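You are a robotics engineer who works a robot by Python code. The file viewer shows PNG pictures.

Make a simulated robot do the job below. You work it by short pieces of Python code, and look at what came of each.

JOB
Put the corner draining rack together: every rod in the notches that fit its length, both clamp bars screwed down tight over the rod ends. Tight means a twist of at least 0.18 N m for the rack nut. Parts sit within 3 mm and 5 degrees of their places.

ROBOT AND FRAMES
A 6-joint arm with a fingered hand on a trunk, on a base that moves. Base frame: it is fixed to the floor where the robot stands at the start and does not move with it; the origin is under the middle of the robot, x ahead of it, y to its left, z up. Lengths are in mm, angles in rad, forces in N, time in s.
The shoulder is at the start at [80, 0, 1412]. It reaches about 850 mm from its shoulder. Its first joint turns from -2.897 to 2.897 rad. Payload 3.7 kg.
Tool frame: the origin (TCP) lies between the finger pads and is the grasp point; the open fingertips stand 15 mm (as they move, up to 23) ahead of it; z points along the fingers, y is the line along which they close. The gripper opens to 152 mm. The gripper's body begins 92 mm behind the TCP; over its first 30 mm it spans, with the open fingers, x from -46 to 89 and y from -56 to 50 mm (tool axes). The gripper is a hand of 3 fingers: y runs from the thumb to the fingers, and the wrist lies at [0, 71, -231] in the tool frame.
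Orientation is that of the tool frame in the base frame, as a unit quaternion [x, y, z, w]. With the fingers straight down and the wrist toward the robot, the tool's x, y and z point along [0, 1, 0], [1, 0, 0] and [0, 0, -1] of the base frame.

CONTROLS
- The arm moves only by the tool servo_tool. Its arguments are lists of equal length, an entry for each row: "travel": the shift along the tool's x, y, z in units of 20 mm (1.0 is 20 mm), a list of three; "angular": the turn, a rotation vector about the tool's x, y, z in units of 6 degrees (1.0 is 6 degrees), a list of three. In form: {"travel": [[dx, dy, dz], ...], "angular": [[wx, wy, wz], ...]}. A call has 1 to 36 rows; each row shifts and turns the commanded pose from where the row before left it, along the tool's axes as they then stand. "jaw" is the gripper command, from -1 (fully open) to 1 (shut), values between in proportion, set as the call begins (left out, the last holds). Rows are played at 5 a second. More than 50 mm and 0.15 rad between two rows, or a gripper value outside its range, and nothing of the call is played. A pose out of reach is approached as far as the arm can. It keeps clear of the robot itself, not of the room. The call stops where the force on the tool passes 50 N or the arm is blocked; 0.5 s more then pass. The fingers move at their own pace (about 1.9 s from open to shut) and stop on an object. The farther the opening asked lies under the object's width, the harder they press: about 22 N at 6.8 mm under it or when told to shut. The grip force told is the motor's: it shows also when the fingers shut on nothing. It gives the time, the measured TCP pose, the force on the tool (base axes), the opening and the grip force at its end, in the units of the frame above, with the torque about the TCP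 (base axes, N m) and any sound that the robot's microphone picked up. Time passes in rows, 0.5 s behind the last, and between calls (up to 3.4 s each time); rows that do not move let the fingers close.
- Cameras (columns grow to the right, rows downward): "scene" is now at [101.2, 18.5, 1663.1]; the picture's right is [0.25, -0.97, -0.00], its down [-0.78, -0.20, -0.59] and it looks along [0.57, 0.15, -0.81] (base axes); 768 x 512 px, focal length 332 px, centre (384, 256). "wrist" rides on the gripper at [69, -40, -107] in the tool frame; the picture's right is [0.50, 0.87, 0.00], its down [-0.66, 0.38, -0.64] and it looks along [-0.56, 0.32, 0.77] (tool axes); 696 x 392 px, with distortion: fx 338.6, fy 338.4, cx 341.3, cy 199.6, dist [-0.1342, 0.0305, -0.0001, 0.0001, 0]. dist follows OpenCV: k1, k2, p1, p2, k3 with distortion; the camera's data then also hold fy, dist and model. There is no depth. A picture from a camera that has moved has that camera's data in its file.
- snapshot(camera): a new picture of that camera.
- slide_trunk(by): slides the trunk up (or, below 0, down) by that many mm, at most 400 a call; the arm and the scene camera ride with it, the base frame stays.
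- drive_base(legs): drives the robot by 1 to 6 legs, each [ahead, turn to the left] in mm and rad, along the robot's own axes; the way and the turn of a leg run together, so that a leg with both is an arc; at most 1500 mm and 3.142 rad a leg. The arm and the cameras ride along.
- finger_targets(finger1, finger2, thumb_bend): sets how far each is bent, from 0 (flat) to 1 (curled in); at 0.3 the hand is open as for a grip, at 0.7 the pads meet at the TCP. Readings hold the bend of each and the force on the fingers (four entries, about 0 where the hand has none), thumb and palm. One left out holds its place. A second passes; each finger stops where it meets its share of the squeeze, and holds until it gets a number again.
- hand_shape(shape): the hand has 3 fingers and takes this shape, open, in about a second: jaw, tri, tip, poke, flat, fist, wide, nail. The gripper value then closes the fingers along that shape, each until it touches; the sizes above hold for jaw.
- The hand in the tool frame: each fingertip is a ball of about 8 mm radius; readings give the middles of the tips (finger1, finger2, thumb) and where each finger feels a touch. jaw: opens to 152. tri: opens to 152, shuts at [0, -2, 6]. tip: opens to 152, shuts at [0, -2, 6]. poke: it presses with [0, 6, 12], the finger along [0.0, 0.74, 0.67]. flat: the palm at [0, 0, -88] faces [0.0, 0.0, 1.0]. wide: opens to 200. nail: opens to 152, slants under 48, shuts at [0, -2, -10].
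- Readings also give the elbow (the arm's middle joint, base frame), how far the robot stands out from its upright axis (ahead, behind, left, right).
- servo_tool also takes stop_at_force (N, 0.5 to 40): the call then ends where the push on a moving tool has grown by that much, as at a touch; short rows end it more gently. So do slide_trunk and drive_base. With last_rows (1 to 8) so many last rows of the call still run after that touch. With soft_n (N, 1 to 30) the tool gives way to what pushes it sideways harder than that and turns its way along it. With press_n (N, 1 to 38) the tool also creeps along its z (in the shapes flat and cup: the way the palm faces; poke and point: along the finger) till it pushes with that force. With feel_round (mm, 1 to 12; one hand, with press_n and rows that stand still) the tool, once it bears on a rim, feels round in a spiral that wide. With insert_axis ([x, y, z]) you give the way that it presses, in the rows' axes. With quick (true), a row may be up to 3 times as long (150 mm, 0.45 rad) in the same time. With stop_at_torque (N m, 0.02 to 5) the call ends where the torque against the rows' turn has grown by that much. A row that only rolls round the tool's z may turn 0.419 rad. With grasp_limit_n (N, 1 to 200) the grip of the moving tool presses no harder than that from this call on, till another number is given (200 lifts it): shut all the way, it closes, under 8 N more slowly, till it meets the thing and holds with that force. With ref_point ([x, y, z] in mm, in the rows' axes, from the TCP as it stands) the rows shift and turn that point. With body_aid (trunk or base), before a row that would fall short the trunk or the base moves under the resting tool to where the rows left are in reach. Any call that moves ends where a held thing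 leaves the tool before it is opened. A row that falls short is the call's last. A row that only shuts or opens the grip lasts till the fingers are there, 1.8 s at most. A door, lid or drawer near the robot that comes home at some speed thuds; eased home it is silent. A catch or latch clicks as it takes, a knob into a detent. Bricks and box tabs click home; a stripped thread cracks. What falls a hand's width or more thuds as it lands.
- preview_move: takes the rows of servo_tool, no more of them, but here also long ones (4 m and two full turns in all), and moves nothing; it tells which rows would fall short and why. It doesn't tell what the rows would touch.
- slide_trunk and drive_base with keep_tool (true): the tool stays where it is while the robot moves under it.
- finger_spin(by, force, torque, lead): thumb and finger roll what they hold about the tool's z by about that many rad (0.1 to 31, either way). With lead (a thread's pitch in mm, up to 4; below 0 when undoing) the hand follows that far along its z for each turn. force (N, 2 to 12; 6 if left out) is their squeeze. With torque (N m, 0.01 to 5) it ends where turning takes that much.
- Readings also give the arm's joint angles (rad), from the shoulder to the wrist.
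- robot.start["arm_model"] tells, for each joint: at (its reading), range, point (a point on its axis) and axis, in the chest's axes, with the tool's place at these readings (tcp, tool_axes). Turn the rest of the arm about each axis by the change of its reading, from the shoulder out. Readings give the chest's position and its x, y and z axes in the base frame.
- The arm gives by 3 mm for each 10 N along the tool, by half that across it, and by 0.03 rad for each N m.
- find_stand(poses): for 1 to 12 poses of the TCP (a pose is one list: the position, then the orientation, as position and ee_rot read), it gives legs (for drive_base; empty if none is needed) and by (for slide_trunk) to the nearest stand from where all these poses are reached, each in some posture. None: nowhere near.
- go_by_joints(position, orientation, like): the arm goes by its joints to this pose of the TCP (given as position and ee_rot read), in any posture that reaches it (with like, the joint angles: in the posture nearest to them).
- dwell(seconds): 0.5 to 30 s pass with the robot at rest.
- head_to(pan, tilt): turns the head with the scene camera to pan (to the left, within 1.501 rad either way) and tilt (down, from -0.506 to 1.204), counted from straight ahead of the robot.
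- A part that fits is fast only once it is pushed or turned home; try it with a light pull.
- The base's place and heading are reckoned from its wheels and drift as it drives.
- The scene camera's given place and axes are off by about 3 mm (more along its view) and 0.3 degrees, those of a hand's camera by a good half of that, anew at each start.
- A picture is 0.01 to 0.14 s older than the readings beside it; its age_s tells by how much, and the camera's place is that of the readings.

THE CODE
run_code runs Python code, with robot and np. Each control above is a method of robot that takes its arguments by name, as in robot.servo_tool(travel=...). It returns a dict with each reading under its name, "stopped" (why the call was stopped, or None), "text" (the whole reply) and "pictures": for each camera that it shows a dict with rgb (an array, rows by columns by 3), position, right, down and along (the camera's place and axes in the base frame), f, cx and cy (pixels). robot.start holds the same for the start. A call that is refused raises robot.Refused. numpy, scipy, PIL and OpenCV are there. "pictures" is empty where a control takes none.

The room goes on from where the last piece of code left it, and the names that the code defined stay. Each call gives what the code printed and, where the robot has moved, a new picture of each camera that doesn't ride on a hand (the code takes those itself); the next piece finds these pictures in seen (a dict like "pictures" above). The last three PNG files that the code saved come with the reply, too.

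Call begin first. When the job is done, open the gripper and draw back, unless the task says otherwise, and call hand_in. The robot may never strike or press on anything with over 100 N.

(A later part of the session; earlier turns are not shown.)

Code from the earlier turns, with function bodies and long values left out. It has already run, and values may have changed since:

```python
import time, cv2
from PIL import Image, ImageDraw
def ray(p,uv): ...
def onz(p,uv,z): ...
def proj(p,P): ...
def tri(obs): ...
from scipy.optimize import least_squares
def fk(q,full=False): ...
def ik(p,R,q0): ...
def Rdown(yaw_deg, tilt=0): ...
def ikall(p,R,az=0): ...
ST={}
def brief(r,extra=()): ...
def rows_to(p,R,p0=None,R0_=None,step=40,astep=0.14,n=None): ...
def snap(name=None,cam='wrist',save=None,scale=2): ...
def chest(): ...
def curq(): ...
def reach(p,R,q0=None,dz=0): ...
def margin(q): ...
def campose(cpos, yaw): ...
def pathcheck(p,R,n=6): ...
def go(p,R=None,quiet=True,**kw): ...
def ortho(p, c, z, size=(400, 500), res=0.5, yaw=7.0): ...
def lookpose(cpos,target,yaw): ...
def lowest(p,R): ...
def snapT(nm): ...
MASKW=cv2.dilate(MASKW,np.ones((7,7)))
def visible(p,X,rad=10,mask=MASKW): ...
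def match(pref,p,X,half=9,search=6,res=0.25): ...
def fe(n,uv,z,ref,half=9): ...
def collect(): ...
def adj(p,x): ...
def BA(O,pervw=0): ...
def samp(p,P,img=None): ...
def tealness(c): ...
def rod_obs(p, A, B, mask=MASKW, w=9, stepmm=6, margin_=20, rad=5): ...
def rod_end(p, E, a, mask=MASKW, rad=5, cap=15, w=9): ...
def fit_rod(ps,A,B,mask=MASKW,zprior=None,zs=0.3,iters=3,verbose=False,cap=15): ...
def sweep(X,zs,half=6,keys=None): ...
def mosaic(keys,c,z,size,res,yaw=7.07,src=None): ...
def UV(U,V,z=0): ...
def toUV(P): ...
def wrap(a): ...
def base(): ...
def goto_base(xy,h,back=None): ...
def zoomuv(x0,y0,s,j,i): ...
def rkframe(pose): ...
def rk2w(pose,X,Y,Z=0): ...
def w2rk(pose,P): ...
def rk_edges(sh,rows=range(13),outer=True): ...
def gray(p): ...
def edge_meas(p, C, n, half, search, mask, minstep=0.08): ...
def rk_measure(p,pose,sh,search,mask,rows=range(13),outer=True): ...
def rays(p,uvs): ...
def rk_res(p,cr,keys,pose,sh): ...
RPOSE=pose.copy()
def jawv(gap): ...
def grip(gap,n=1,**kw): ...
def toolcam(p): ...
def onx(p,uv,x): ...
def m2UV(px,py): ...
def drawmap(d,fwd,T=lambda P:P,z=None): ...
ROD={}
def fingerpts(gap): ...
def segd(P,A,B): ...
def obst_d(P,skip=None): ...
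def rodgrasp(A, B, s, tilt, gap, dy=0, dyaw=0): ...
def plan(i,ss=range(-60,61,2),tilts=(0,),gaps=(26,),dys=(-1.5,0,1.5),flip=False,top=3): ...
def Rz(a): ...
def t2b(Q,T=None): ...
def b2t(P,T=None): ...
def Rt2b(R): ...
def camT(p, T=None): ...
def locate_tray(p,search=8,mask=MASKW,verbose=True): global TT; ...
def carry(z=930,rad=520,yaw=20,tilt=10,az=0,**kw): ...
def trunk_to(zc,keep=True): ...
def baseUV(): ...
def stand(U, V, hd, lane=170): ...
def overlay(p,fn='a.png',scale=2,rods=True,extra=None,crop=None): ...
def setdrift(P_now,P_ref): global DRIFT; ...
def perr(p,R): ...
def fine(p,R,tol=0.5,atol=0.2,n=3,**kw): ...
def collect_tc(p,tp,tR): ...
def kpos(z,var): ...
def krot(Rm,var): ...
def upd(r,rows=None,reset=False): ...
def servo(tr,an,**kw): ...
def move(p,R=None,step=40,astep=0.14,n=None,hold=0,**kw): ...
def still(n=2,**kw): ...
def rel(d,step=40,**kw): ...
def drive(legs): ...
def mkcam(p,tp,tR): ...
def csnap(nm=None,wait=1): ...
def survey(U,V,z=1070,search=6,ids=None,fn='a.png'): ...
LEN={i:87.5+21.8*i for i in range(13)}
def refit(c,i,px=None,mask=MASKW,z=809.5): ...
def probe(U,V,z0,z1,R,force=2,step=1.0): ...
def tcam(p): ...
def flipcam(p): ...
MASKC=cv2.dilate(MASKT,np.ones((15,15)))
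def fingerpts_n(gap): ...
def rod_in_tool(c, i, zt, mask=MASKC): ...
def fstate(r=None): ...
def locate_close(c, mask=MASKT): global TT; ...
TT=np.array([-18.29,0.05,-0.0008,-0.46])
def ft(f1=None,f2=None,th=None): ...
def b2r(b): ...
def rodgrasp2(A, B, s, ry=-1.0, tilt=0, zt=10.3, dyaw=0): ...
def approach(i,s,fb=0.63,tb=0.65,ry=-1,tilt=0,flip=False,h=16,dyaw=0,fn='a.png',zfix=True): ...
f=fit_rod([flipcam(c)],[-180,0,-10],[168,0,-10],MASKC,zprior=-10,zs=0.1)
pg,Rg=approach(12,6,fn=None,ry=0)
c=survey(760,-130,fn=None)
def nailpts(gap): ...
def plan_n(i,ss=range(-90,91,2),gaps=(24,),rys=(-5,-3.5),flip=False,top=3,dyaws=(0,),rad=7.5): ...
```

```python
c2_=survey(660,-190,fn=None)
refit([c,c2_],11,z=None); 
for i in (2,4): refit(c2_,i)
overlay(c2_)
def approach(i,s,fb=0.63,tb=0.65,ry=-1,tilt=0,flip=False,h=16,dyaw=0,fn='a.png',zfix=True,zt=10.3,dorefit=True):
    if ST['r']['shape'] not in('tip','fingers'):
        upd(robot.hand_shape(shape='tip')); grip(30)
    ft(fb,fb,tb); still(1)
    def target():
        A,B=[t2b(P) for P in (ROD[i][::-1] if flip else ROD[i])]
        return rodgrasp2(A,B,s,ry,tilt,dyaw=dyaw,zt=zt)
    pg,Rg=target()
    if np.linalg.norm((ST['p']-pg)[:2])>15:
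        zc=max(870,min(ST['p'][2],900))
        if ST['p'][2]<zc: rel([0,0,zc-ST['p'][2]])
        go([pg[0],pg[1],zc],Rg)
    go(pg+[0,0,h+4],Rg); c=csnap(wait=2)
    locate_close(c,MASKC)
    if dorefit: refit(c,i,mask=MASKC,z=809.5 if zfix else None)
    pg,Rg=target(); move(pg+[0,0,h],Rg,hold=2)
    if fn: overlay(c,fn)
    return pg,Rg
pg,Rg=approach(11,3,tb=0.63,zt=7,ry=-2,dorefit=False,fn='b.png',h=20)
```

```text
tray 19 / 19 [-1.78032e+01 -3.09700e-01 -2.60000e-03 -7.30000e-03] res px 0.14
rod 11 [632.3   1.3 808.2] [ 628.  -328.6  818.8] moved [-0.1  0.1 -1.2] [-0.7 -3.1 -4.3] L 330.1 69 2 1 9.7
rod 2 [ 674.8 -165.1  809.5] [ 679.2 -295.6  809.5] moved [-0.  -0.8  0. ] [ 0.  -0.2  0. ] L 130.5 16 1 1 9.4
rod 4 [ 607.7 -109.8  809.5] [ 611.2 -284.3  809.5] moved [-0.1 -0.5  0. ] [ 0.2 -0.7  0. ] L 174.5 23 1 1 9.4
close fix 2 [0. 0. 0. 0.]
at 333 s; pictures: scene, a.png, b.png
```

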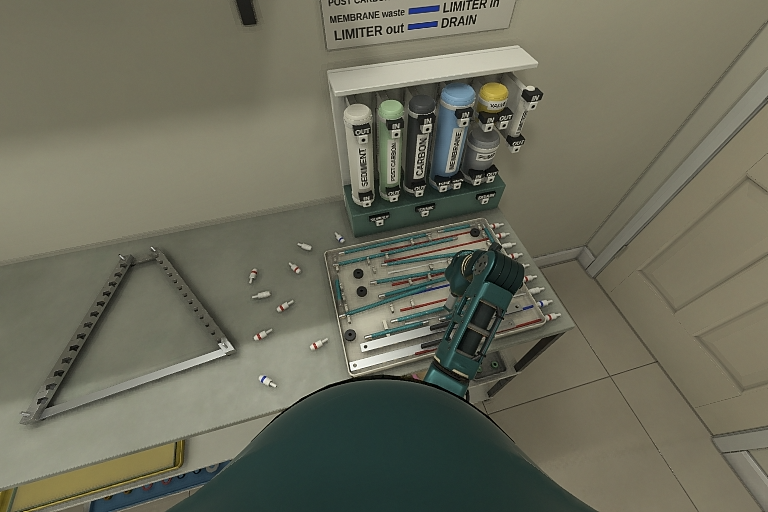

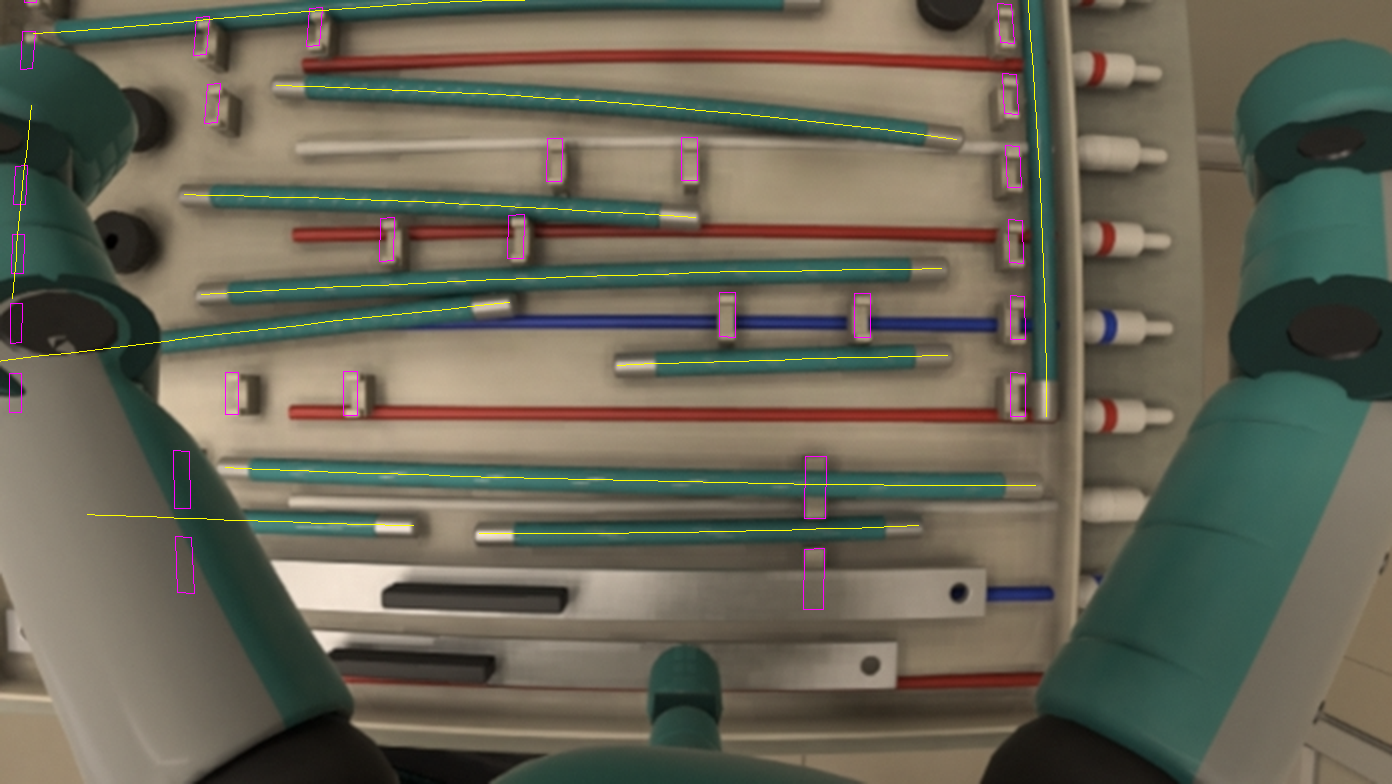

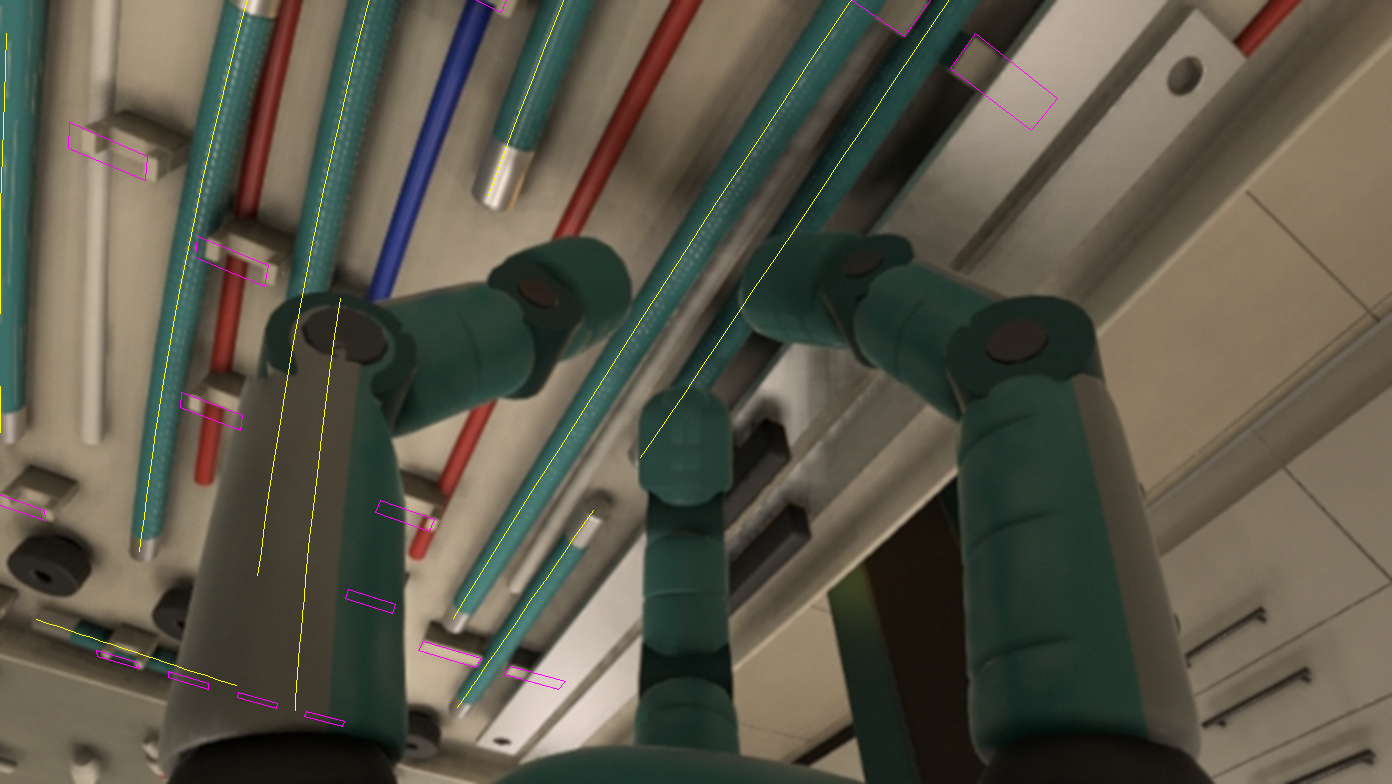

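```python
ROD[11]=[np.array([631.4,1.2,809.5]),np.array([627.4,-326,822.5])]
pg,Rg=rodgrasp2(t2b(ROD[11][0]),t2b(ROD[11][1]),0,-2,zt=6.5); print(b2t(pg))
move(pg+[0,0,14],Rg,hold=1)
r=move(pg,Rg,step=2,stop_at_force=2.5); fstate(); still(3); fstate()
c0=csnap()
ft(th=0.72); fstate(); 
for k in range(2): still(4); fstate()
c=csnap(); 
Image.fromarray(np.vstack([c0['rgb'],c['rgb']])).resize((1392,1568),Image.LANCZOS).save('a.png')
```

```text
[ 627.40330359 -162.11754224  822.49487652]
z 823.0 F [0.5, -0.3, 2.4] T [-0.05, 0.0, 0.03] gap 22.0 ff 1.0 [1.7, 0.0, 0.0, 0.0, 0.0, 0.1] [[17.4, 11.5, 5.9], [-19.3, 11.1, 6.7], [-0.2, -22.2, 5.6]] [[19.7, 17.1, 11.7], None, None]  []
z 822.8 F [0.9, 0.42, 0.82] T [0.0, -0.02, -0.02] gap 22.3 ff 0.0 [0.1, 0.1, 0.0, 0.0, 0.0, 0.0] [[18.2, 10.4, 6.8], [-19.3, 11.1, 6.7], [-0.2, -22.2, 5.6]] None  []
z 822.5 F [0.48, 0.22, 0.3] T [-0.03, 0.01, -0.01] gap 13.7 ff 22.2 [11.6, 11.3, 0.0, 0.1, 22.2, 0.0] [[20.1, 11.2, 7.1], [-20.5, 11.6, 7.3], [0.1, -9.3, 6.4]] [[19.7, 6.6, 7.2], [-20.0, 5.4, 6.2], [0.8, -4.1, 6.7]]  []
z 822.5 F [0.5, 0.28, 0.01] T [-0.04, 0.02, 0.03] gap 13.7 ff 23.3 [11.9, 11.7, 0.0, 0.1, 23.0, 0.0] [[20.1, 11.2, 7.1], [-20.5, 11.6, 7.3], [0.1, -9.3, 6.4]] [[21.3, 7.1, 6.9], [-19.2, 5.8, 6.0], [-0.6, -4.2, 6.0]]  []
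z 822.5 F [0.71, 0.0, 0.5] T [-0.03, -0.01, 0.0] gap 13.7 ff 23.3 [11.8, 11.8, 0.0, 0.0, 23.0, 0.1] [[20.1, 11.2, 7.1], [-20.5, 11.6, 7.3], [0.1, -9.3, 6.4]] [[20.5, 6.9, 7.1], [-20.1, 6.2, 6.4], [-0.2, -4.1, 5.7]]  []
at 341 s; pictures: scene, a.png
```

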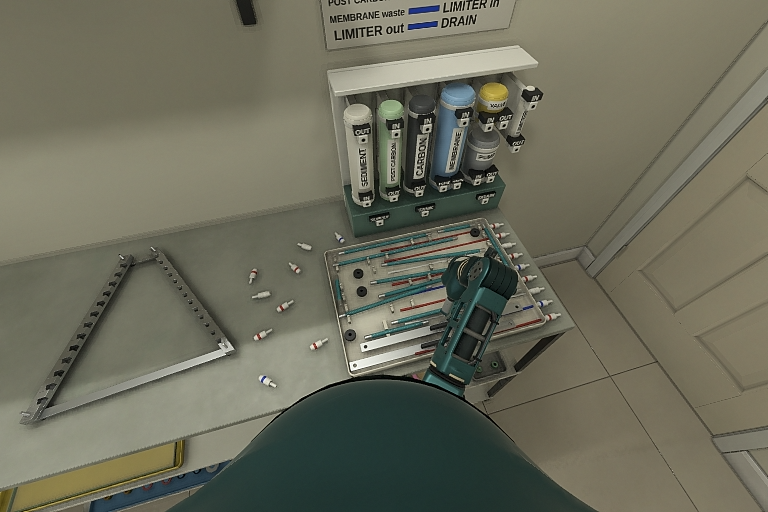

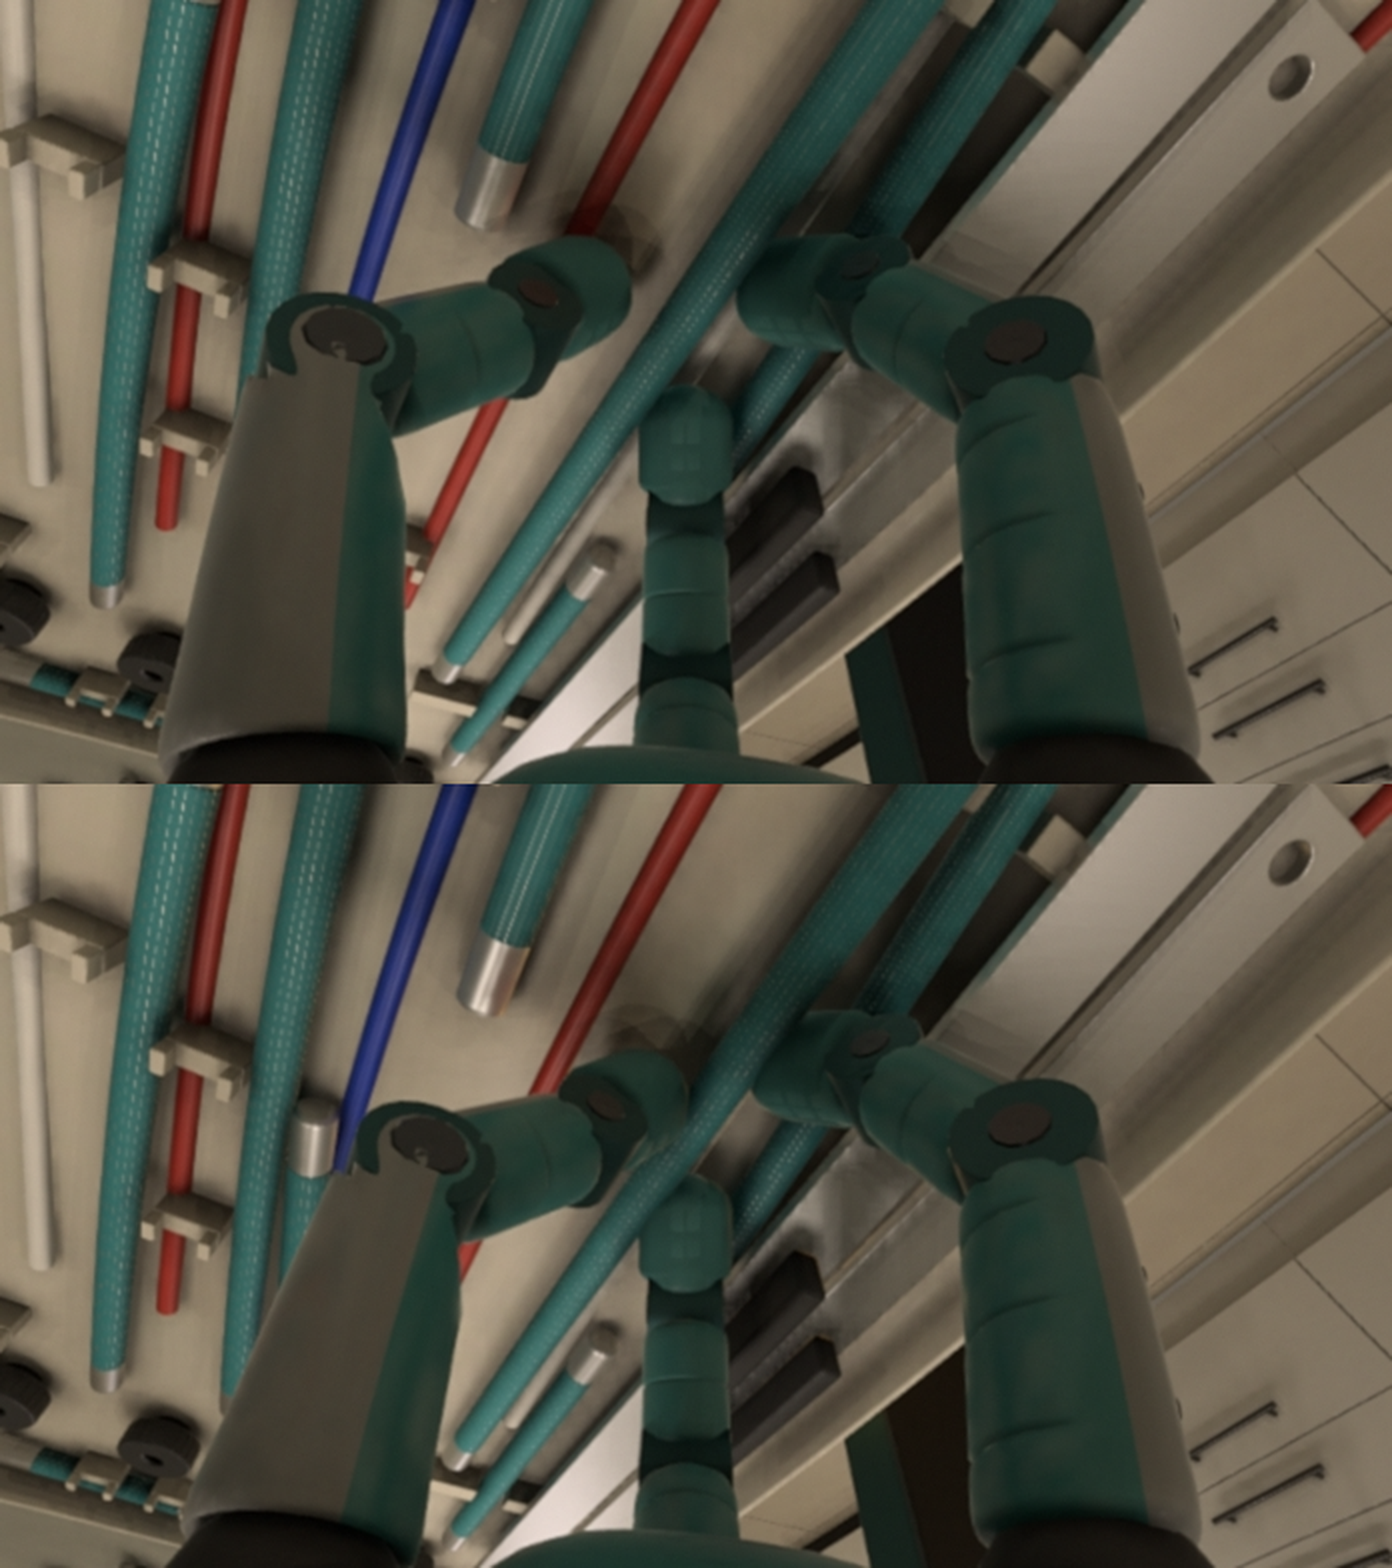

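```python
still(6); fstate()
pgrasp=ST['p'].copy();Rgrasp=ST['R'].copy()
rel([0,0,6],step=2,hold=3); fstate()
rel([0,0,25],step=8,hold=3); fstate()
rel([0,0,45],step=15,hold=3); still(8); fstate()
c=csnap(); overlay(c,rods=False)
f=fit_rod([flipcam(c)],[-164,-1,-6.5],[164,-1,-6.5],MASKC,zprior=-6.5,zs=0.1); print(f)
```

```text
z 822.4 F [0.51, 0.0, 0.11] T [-0.04, 0.02, -0.02] gap 13.7 ff 22.7 [11.7, 11.9, 0.0, 0.0, 22.9, 0.1] [[20.1, 11.2, 7.1], [-20.5, 11.6, 7.3], [0.1, -9.3, 6.4]] [[20.0, 6.1, 7.5], [-19.4, 5.5, 6.0], [0.4, -3.9, 6.1]]  []
z 828.1 F [0.08, -0.28, -0.65] T [0.0, 0.0, 0.01] gap 13.8 ff 23.3 [11.1, 11.8, 0.0, 0.0, 22.7, 0.0] [[20.7, 11.8, 6.8], [-20.5, 11.6, 7.3], [0.1, -9.3, 6.4]] [[21.6, 5.5, 7.2], [-19.5, 6.3, 6.0], [-0.6, -4.5, 6.5]]  []
z 853.0 F [-0.29, 0.24, -0.81] T [0.02, -0.02, 0.05] gap 13.9 ff 22.4 [11.1, 11.8, 0.1, 0.1, 22.8, 0.0] [[20.7, 11.8, 6.8], [-20.5, 11.6, 7.3], [0.1, -9.3, 6.4]] [[21.1, 5.7, 7.5], [-20.9, 6.7, 5.8], [0.2, -4.3, 5.9]]  []
z 897.1 F [-0.07, 0.03, -0.86] T [0.0, 0.02, -0.02] gap 13.9 ff 23.2 [11.0, 11.8, 0.1, 0.0, 22.8, 0.0] [[20.7, 11.8, 6.8], [-20.5, 11.6, 7.3], [-0.6, -8.0, 6.7]] [[20.9, 6.3, 7.1], [-20.5, 6.9, 6.2], [-0.2, -4.3, 6.0]]  []
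{'A': array([-165.6663537 ,   -1.72978376,   -6.49993759]), 'B': array([ 1.64000522e+02, -1.06943418e-01, -6.49997652e+00]), 'L': np.float64(329.6708705002227), 'n': 18, 'rms': 0.23444347687471634, 'w': 10.981490267347505, 'na': 1, 'nb': 0, 'sa': np.float64(0.0), 'sb': None}
at 348 s; pictures: scene, a.png
```

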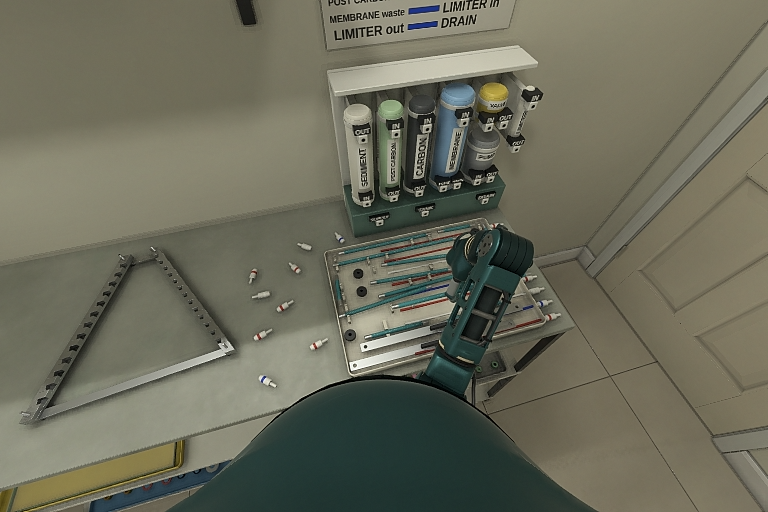

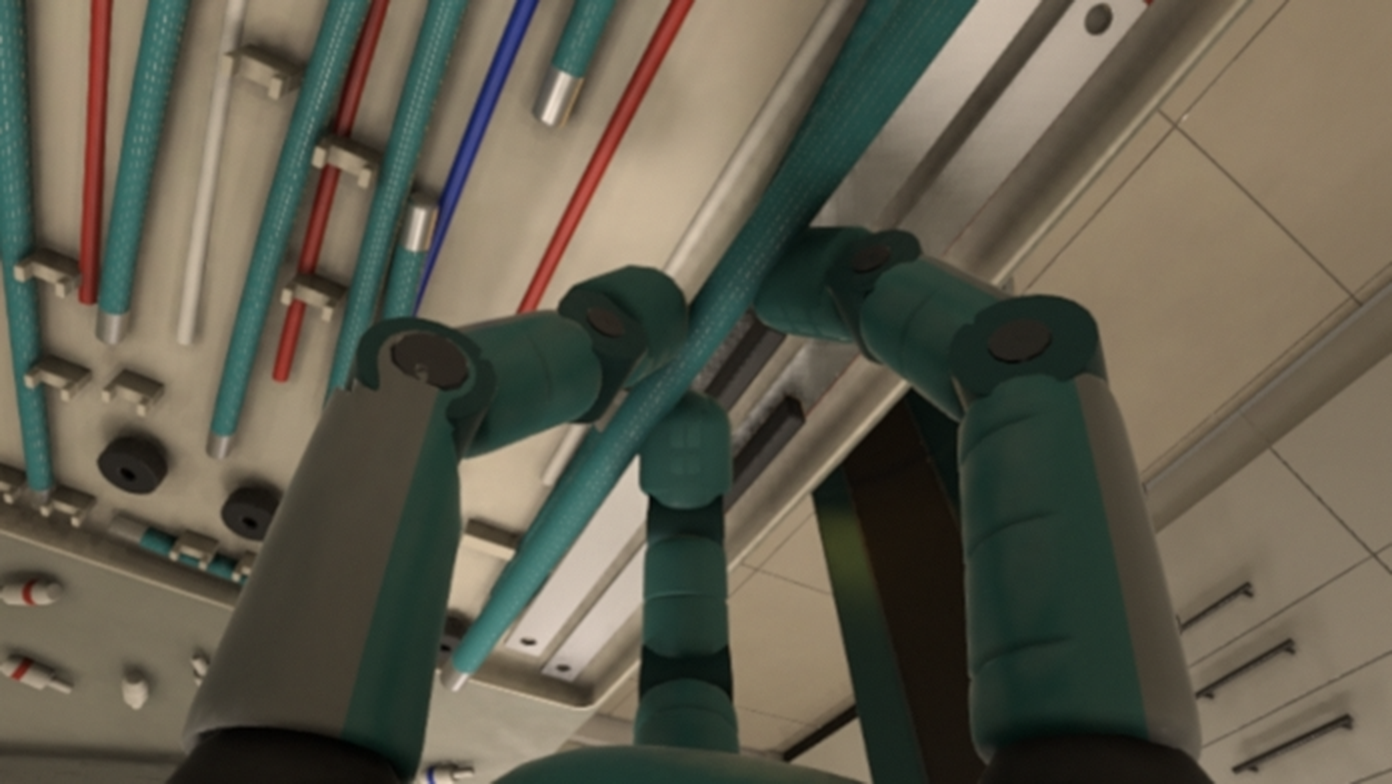

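```python
SH=np.array([24.97,46.02,10.995,11.28,11.79]); RP0=RPOSE.copy(); RP=RPOSE.copy()
RKREF=toUV([RPOSE[0],RPOSE[1],0])[:2]+np.array([0,0])
def fmask(c,extra=6):
    # the hand's outline for the reported fingertips, and a held rod
    m=np.zeros((392,696),np.uint8); tc=tcam(c); tips=c['tips']
    for t,dv in zip(tips,((0.866,0.5),(-0.866,0.5),(0,-1))):
        d=np.array([dv[0],dv[1],0]); 
        ch=[(t,11.5),(t+d*10.3+[0,0,-18],11),(t+d*(30-0.22*(np.linalg.norm(t[:2])-20))+[0,0,-46],13),(d*36+[0,0,-86],13)]
        for (P,r1),(Q,r2) in zip(ch[:-1],ch[1:]):
            for u in np.linspace(0,1,12):
                X=P+(Q-P)*u; rr=(r1+(r2-r1)*u)*338/max((X-tc['position'])@tc['along'],20)
                cv2.circle(m,tuple(int(v) for v in proj(tc,X)),int(rr*0.93+extra),1,-1)
    cv2.fillPoly(m,[np.array([(240,392),(290,368),(400,368),(445,392)])],1)
    return m
def rodmask(c,A,B,r=7,m=None,tool=False):
    m=np.zeros((392,696),np.uint8) if m is None else m; cc=tcam(c) if tool else c
    for u in np.linspace(0,1,int(np.linalg.norm(B-A)/2)):
        X=A+(B-A)*u; z=(X-cc['position'])@cc['along']
        if z>0.55*np.linalg.norm(X-cc['position']): cv2.circle(m,tuple(int(v) for v in proj(cc,X)),int(r*338/z+1),1,-1)
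    return m
PLACED={}
def seat(i,pose=None,dz=-5.0):
    pose=RP if pose is None else pose
    return rk2w(pose,-i*SH[0],LEN[i]/2,dz),rk2w(pose,-i*SH[0],-LEN[i]/2,dz)
def rk_coarse(c,pose,mask,rng=25):
    res=0.5; cen=rk2w(pose,-150,0,0); best=None
    for dyaw in (-0.015,-0.0075,0,0.0075,0.015):
        ps=pose.copy(); ps[2]+=dyaw; ps[:2]+=(cen-rk2w(ps,-150,0,0))[:2]
        g=dict(c); g['rgb']=np.dstack([gray(c),(1-mask).astype(np.float32),gray(c)])
        im,back,fwd=ortho(g,cen,pose[3],(440,460),res,np.degrees(ps[2]))
        v=cv2.erode((im[...,1]>0.99).astype(np.uint8),np.ones((7,7))).astype(np.float32); G=cv2.GaussianBlur(im[...,0],(0,0),1.5)
        gX=np.clip(-np.gradient(G,axis=0),-.08,.08)*v; gY=np.clip(-np.gradient(G,axis=1),-.08,.08)*v
        n=int(rng/res); S=np.zeros((2*n+1,2*n+1))
        for key,cc,nn,half in rk_edges(SH):
            if key[0] in 'efn' and key[1] in PLACED: continue
            for t in (-half,0,half):
                X,Y=cc+t*np.array([-nn[1],nn[0]]); j,i=fwd(rk2w(ps,X,Y,0)); j=int(round(j));i=int(round(i))
                sl=(slice(i-n,i+n+1),slice(j-n,j+n+1))
                if gX[sl].shape==S.shape: S+=nn[0]*gX[sl]+nn[1]*gY[sl]
        i,j=np.unravel_index(np.argmax(S),S.shape)
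        if best is None or S[i,j]>best[0]:
            o,ex,ey=rkframe(ps); q=ps.copy(); q[:2]+=(-(i-n)*res*ex-(j-n)*res*ey)[:2]; best=(S[i,j],q)
    return best
def rk_fit(cs,masks,pose,searches=(2.5,1.5),prior=(3,3,0.01,0.7),verbose=True):
    p0=pose.copy(); rows=[i for i in range(13) if i not in PLACED]
    for search in searches:
        Ms=[rk_measure(c,pose,SH,search,m,rows) for c,m in zip(cs,masks)]
        use=[k for k in range(len(cs)) if len(Ms[k])>=3]
        CR={k:rays(cs[k],[m[0] for m in Ms[k].values()]) for k in use}
        def f(x):
            r=[rk_res(adj(cs[k],x[4+6*k:10+6*k]),CR[k],list(Ms[k]),x[:4],SH)/0.25 for k in use]
            return np.r_[np.concatenate(r),(x[4:].reshape(-1,6)/np.array([.3,.3,.3,.001,.001,.001])).ravel(),(x[:3]-p0[:3])/np.array(prior[:3]),(x[3]-ZRK)/prior[3]]
        s=least_squares(f,np.r_[pose,np.zeros(6*len(cs))],loss='soft_l1',x_scale='jac'); pose=s.x[:4]
    n=sum(len(Ms[k]) for k in use)
    if verbose: print('rack',pose.round(4).tolist(),'d',(pose-p0).round(3).tolist(),[len(M) for M in Ms],'res',round(float(np.median(np.abs(s.fun[:n])))*0.25,2))
    return pose,[adj(cs[k],s.x[4+6*k:10+6*k]) for k in range(len(cs))]
ZRK=827.2
def rk_lines(pose):
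    L=[]
    for i in range(13):
        for s in(1,-1):
            X=-i*SH[0];h=SH[1]+i*SH[2];w=SH[3]/2
            L.append([rk2w(pose,X+w,s*(h-11)),rk2w(pose,X+w,s*h),rk2w(pose,X-w,s*h),rk2w(pose,X-w,s*(h-8))])
    return L
HELD=None
def handmask(c):
    m=fmask(c) if ST['r']['shape']!='wide' else MASKW.copy()
    if HELD is not None: rodmask(c,HELD[0],HELD[1],8,m,tool=True)
    return m
HELD=[np.array([-164,1.2,6.5]),np.array([164,1.2,6.5])]
carry(z=920); stand(205,700,-0.15); fstate()
RP=RP0.copy(); RP[:2]+=TT[:2]
p,R=campose(rk2w(RP,-250,0,250),13); print(pathcheck(p,R),(p+np.array(HELD)@R.T).round())
```

```text
stand [208. 681.] -0.173
z 918.6 F [0.6, -0.2, -0.2] T [0.02, 0.0, 0.02] gap 13.5 ff 20.7 [10.4, 11.0, 0.0, 0.1, 21.1, 0.0] [[20.7, 11.8, 6.8], [-20.5, 11.6, 7.3], [-0.6, -8.0, 6.7]] [[22.0, 6.0, 6.8], [-20.2, 6.6, 5.7], [-0.1, -4.2, 6.4]]  []
(np.float64(1.0011372909295076e-11), 0.34715313110344015, array([ 0.42947213,  0.15292864,  0.        ,  2.11861291,  1.13822515,
       -1.65997687,  1.64618438])) [[ 499.  710.  849.]
 [ 747.  599. 1032.]]
at 365 s; pictures: scene
```

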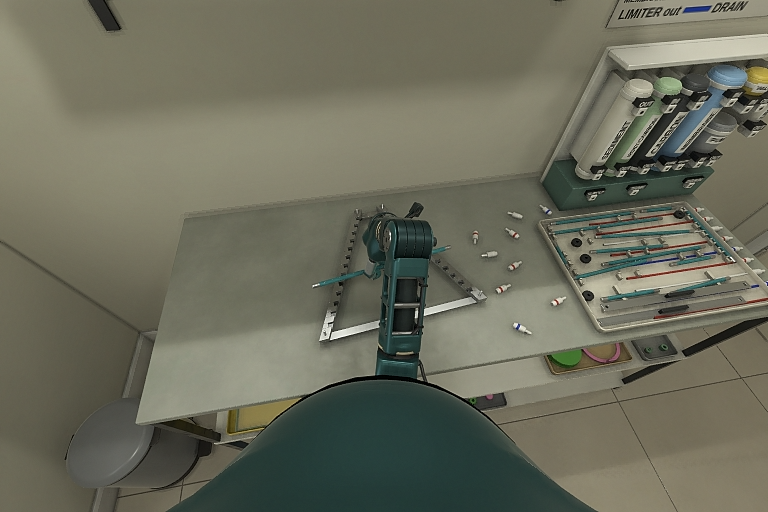

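```python
def ovl(c,lines,fn='a.png',scale=2,crop=None,gain=1.3):
    cc=dict(c); cc['rgb']=np.clip(c['rgb']*gain,0,255).astype(np.uint8); overlay(cc,fn,scale,rods=False,extra=lines,crop=crop)
yw=np.degrees(RP[2])
p=rk2w(RP,-160,-130,125); R=Rdown(yw,10); print(pathcheck(p,R)); go(p,R); c1=csnap(wait=2); m1=handmask(c1)
sc,RP=rk_coarse(c1,RP,m1); print(sc,RP)
RP,(c1a,)=rk_fit([c1],[m1],RP,(3,2,1.5))
ovl(c1a,rk_lines(RP))
im=c1['rgb'].copy(); im[m1>0]//=2; Image.fromarray(im).save('b.png')
```

```text
(np.float64(2.259481551556415e-11), 0.20170840888667962, array([ 0.33628303,  0.65798556,  0.        ,  1.54582601,  0.46051937,
       -1.44280289,  2.65526852]))
12.84882014706181 [8.56344738e+02 6.98274391e+02 2.18912964e-01 8.27169560e+02]
rack [856.8059, 698.5453, 0.2179, 826.8193] d [0.461, 0.271, -0.001, -0.35] [55] res 0.09
at 367 s; pictures: scene, a.png, b.png
```

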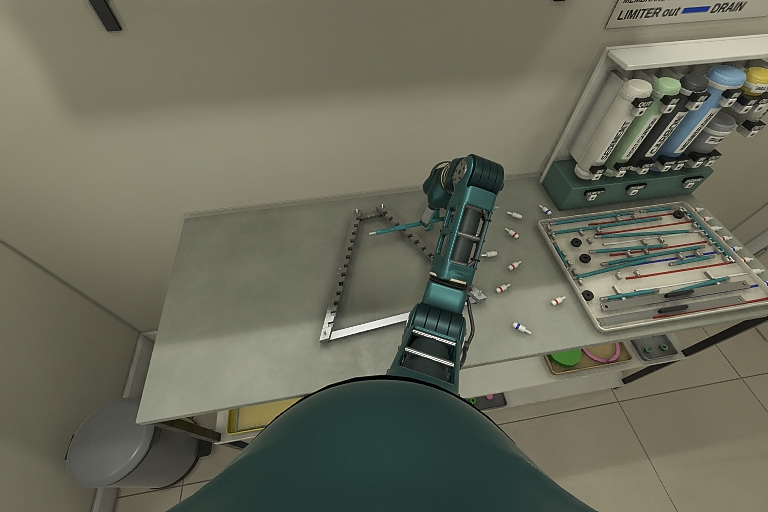

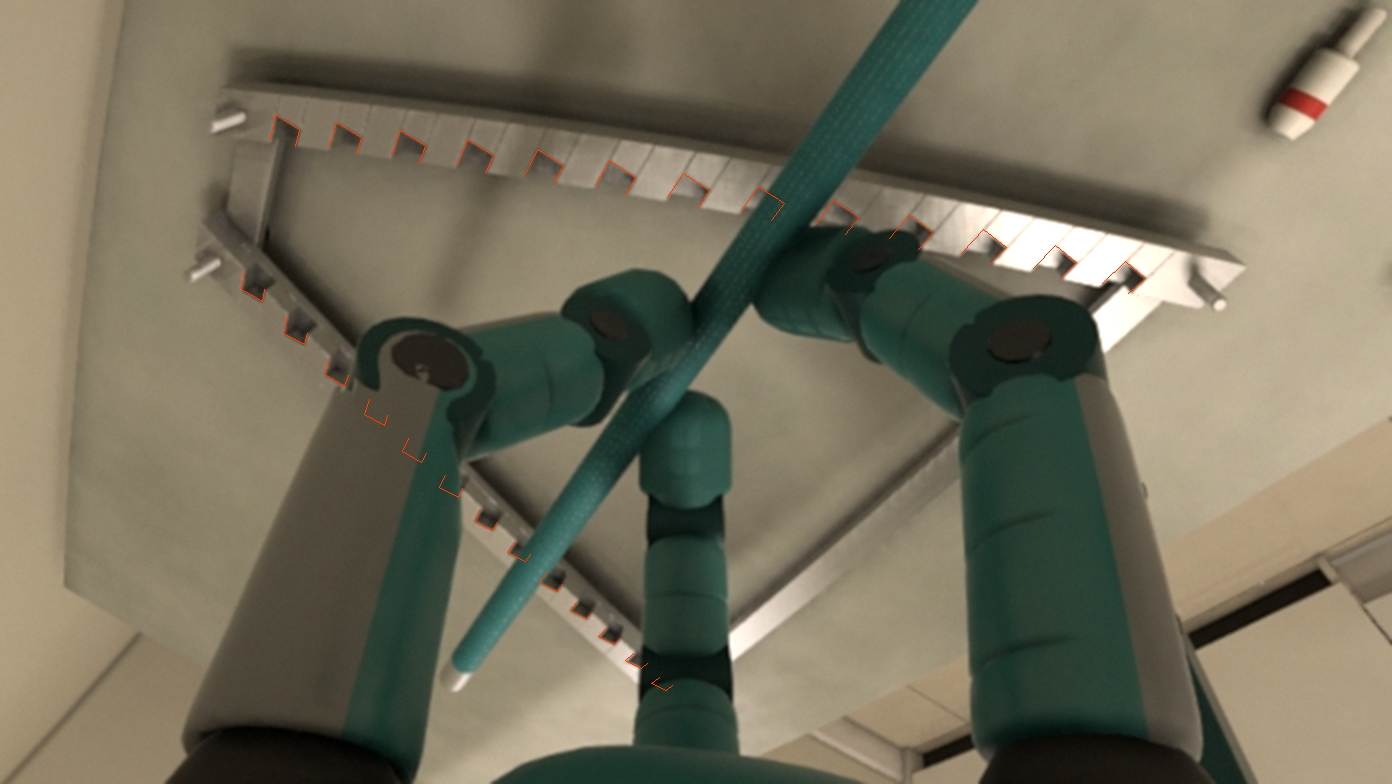

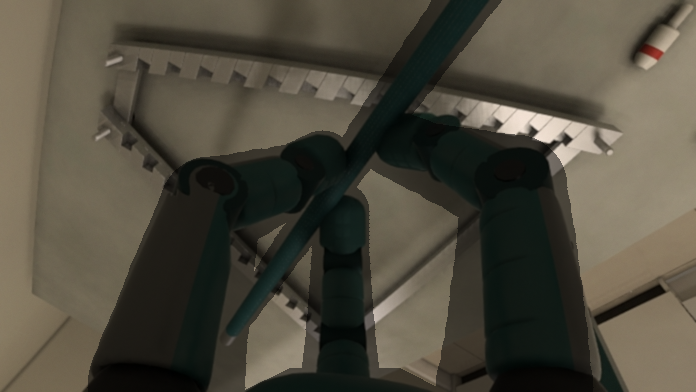

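```python
MASKH=np.zeros((392,696),np.uint8); MASKH[105:222,:]=1
def inhand(c,i,x0,z0,sx=0.7,sz=0.7,sp=1.5,verbose=True):
    # x0: tool x of the rod's middle as gripped, z0: tool z of its axis at x=0
    fc=flipcam(c); L=LEN[i]; F=np.array([1,-1,-1.])
    A,B=(HELD[0]*F,HELD[1]*F)
    for it in range(3):
        ob=[o for o in rod_obs(fc,A,B,MASKH,stepmm=3,margin_=19) if abs(o[2]-9.3)<0.9]
        a=(B-A)/np.linalg.norm(B-A); e=rod_end(fc,A,-a,None)
        if e is not None:
            X=A+15*a-e[0]*a; d=fc['position']-X; n=d-a*(d@a); n/=np.linalg.norm(n); uvE=proj(fc,X+4.85*n)
        o_=np.array([o[0] for o in ob]);d_=np.array([o[1] for o in ob])
        def ends(x):
            a=np.array([1,x[2],x[3]]); a/=np.linalg.norm(a); C=np.array([0,x[0],x[1]])+a*x[4]; return C-a*L/2,C+a*L/2,a
        def f(x):
            A2,B2,a=ends(x); cr=np.cross(d_,a); cr/=np.linalg.norm(cr,axis=1)[:,None]
            r=list(((A2-o_)*cr).sum(1)/0.3)+[(x[1]+z0)/sz,(x[4]-x0)/sx,x[3]/np.radians(sp)]
            if e is not None:
                X=A2+15*a; d=fc['position']-X; n=d-a*(d@a); n/=np.linalg.norm(n); t=proj(fc,X+4.85*n+a)-proj(fc,X+4.85*n); t/=np.linalg.norm(t)
                r.append((proj(fc,X+4.85*n)-uvE)@t/0.3)
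            return np.array(r)
        s=least_squares(f,[-1,-z0,0,0,x0],loss='soft_l1',x_scale=[1,1,.01,.01,1]); A,B,a=ends(s.x)
    if verbose: print('inhand',(A*F).round(1),(B*F).round(1),'n',len(ob),'end',e is not None,'res',np.abs(s.fun[:len(ob)]).mean().round(2),s.fun[len(ob):].round(1))
    return [A*F,B*F]
def place_pose(i,dz,tilt=0,dX=0,dY=0,dyaw=0):
    # tool pose that puts the held rod over row i, its axis dz above the rail tops
    A,B=HELD; a=(B-A)/np.linalg.norm(B-A); y=np.array([0,1.,0])-a*a[1]; y/=np.linalg.norm(y); Rh=np.stack([a,y,np.cross(a,y)],1)
    R=Rdown(np.degrees(RP[2])+dyaw,tilt)@Rh.T
    return rk2w(RP,-i*SH[0]+dX,dY,dz)-R@(A+B)/2,R
def heldw(c=None):
    p,R=(ST['p'],ST['R']) if c is None else (c['tp'],c['tR'])
    return [p+R@h for h in HELD]
HELD=inhand(c1,11,0,6.5)
i=11
p,R=place_pose(i,60); go(p,R); p,R=place_pose(i,12); go(p,R,step=12); c2=csnap(wait=2); m2=handmask(c2)
RP,(c1a,c2a)=rk_fit([c1,c2],[m1,m2],RP)
print(inhand(c2,11,0,6.5)); print(w2rk(RP,np.array(heldw())).round(2))
ovl(c2a,rk_lines(RP)+[[heldw(c2)[0]+(heldw(c2)[1]-heldw(c2)[0])*t for t in np.linspace(0,1,20)]])
sc=snap(cam='scene'); Image.fromarray(sc['rgb'][230:370,290:520]).resize((1380,840),Image.LANCZOS).save('b.png')
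```

```text
inhand [-163.7    1.3    5.3] [163.6   2.6   7.6] n 41 end True res 0.14 [ 0.1 -0.  -0.3  0. ]
rack [856.3336, 698.8063, 0.2187, 826.7171] d [-0.472, 0.261, 0.001, -0.102] [56, 9] res 0.09
inhand [-163.7    1.1    5.3] [163.6   2.6   7.6] n 39 end True res 0.22 [ 0.1 -0.  -0.3  0. ]
[array([-163.65314753,    1.13540209,    5.29109295]), array([163.63523032,   2.58531871,   7.63746589])]
[[-274.45  163.01   10.68]
 [-276.53 -164.28   10.84]]
at 371 s; pictures: scene, a.png, b.png
```

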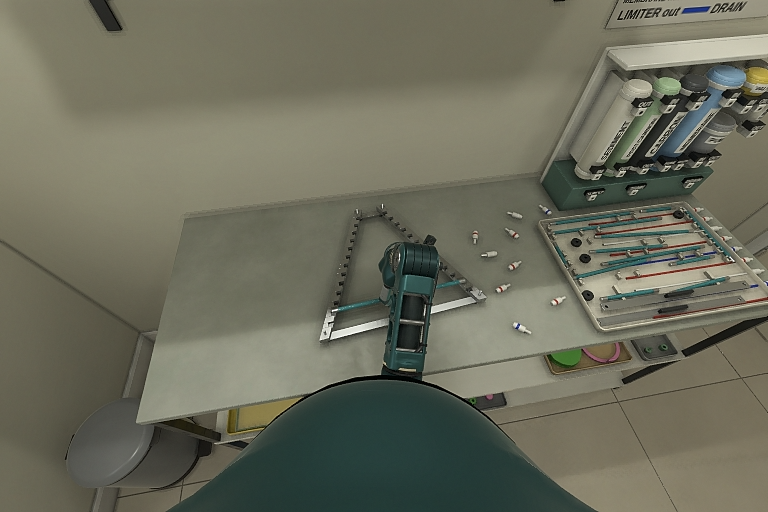

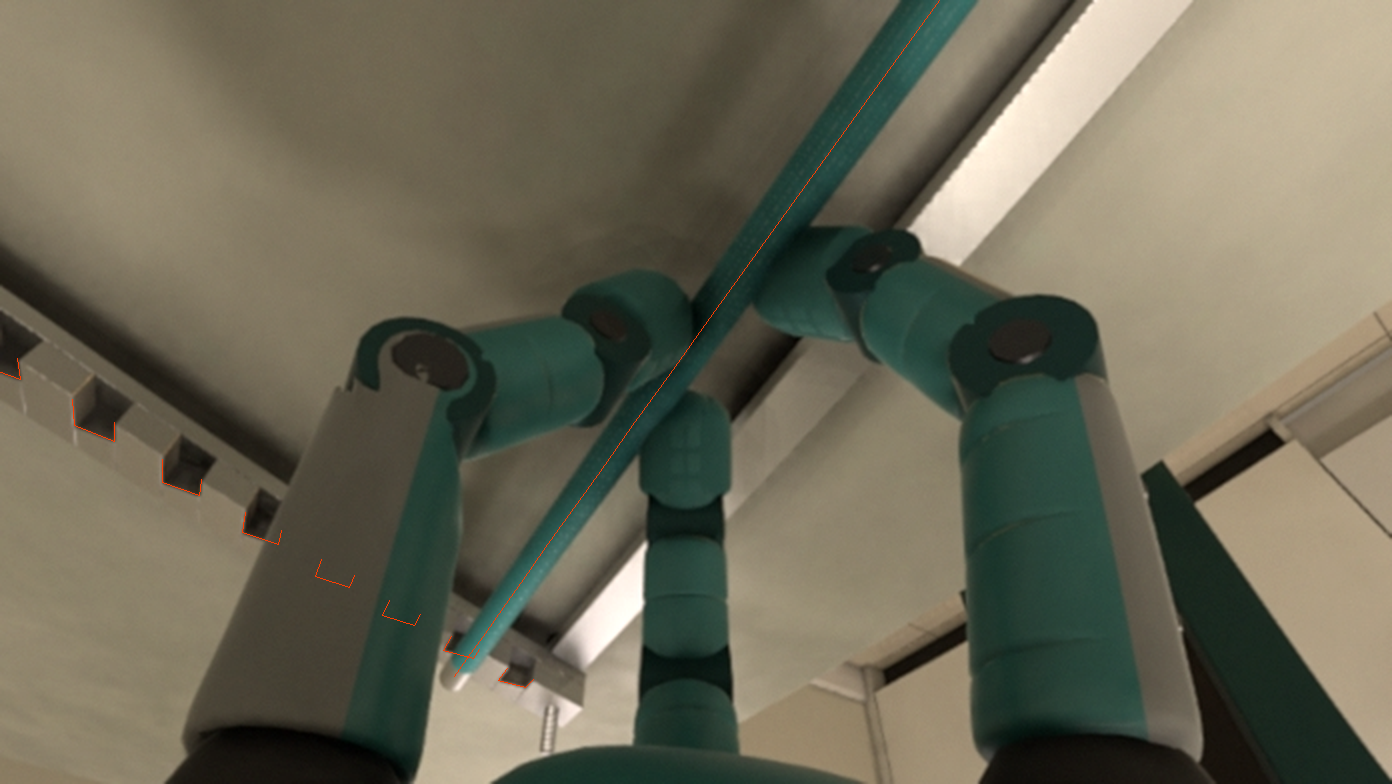

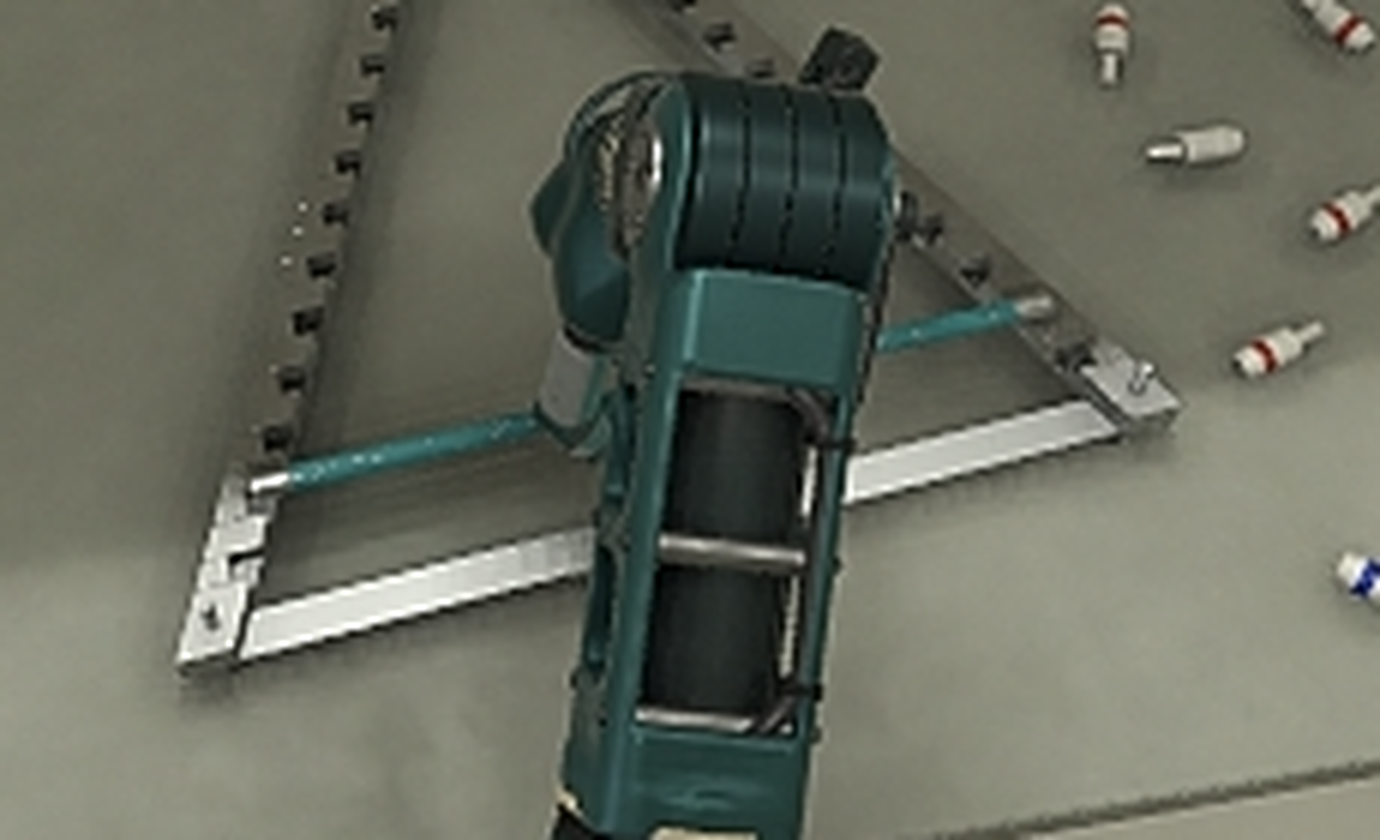

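```python
def hstate():
    r=ST['r']; print(w2rk(RP,np.array(heldw())).round(1).tolist(),'F',r.get('mean force') or r['force'],'T',r['ft_torque'],'ff',r['finger_force'],r['stopped'] or '','STOP' if 'stopped in' in r['text'] else '',[l for l in r['text'].split('\n') if 'sound' in l or 'reach' in l])
p,R=place_pose(i,9); move(p,R,hold=3); hstate()
p,R=place_pose(i,-8); move(p,R,step=1.0,stop_at_force=2.5); hstate(); still(4); hstate()
c3=csnap(); ovl(c3,[],crop=(150,200,400,392),scale=5)
sc=snap(cam='scene'); Image.fromarray(sc['rgb'][230:370,290:520]).resize((1380,840),Image.LANCZOS).save('b.png')
```

```text
[[-274.6, 163.8, 9.4], [-274.5, -163.5, 9.4]] F [0.24, -0.12, -0.68] T [0.01, -0.08, 0.03] ff 21.0   []
[[-274.9, 164.3, -3.9], [-274.5, -163.0, -3.8]] F [-0.9, -0.6, 0.7] T [-0.01, -0.01, 0.04] ff 21.7 stopped in row 17: the force on the tool changed by as much as was asked; the commanded pose now lies on the row's line, as far along as the tool got STOP []
[[-274.9, 164.3, -3.9], [-274.5, -163.0, -3.8]] F [0.09, -0.03, 0.56] T [0.01, -0.01, -0.02] ff 21.4   []
at 377 s; pictures: scene, a.png, b.png
```

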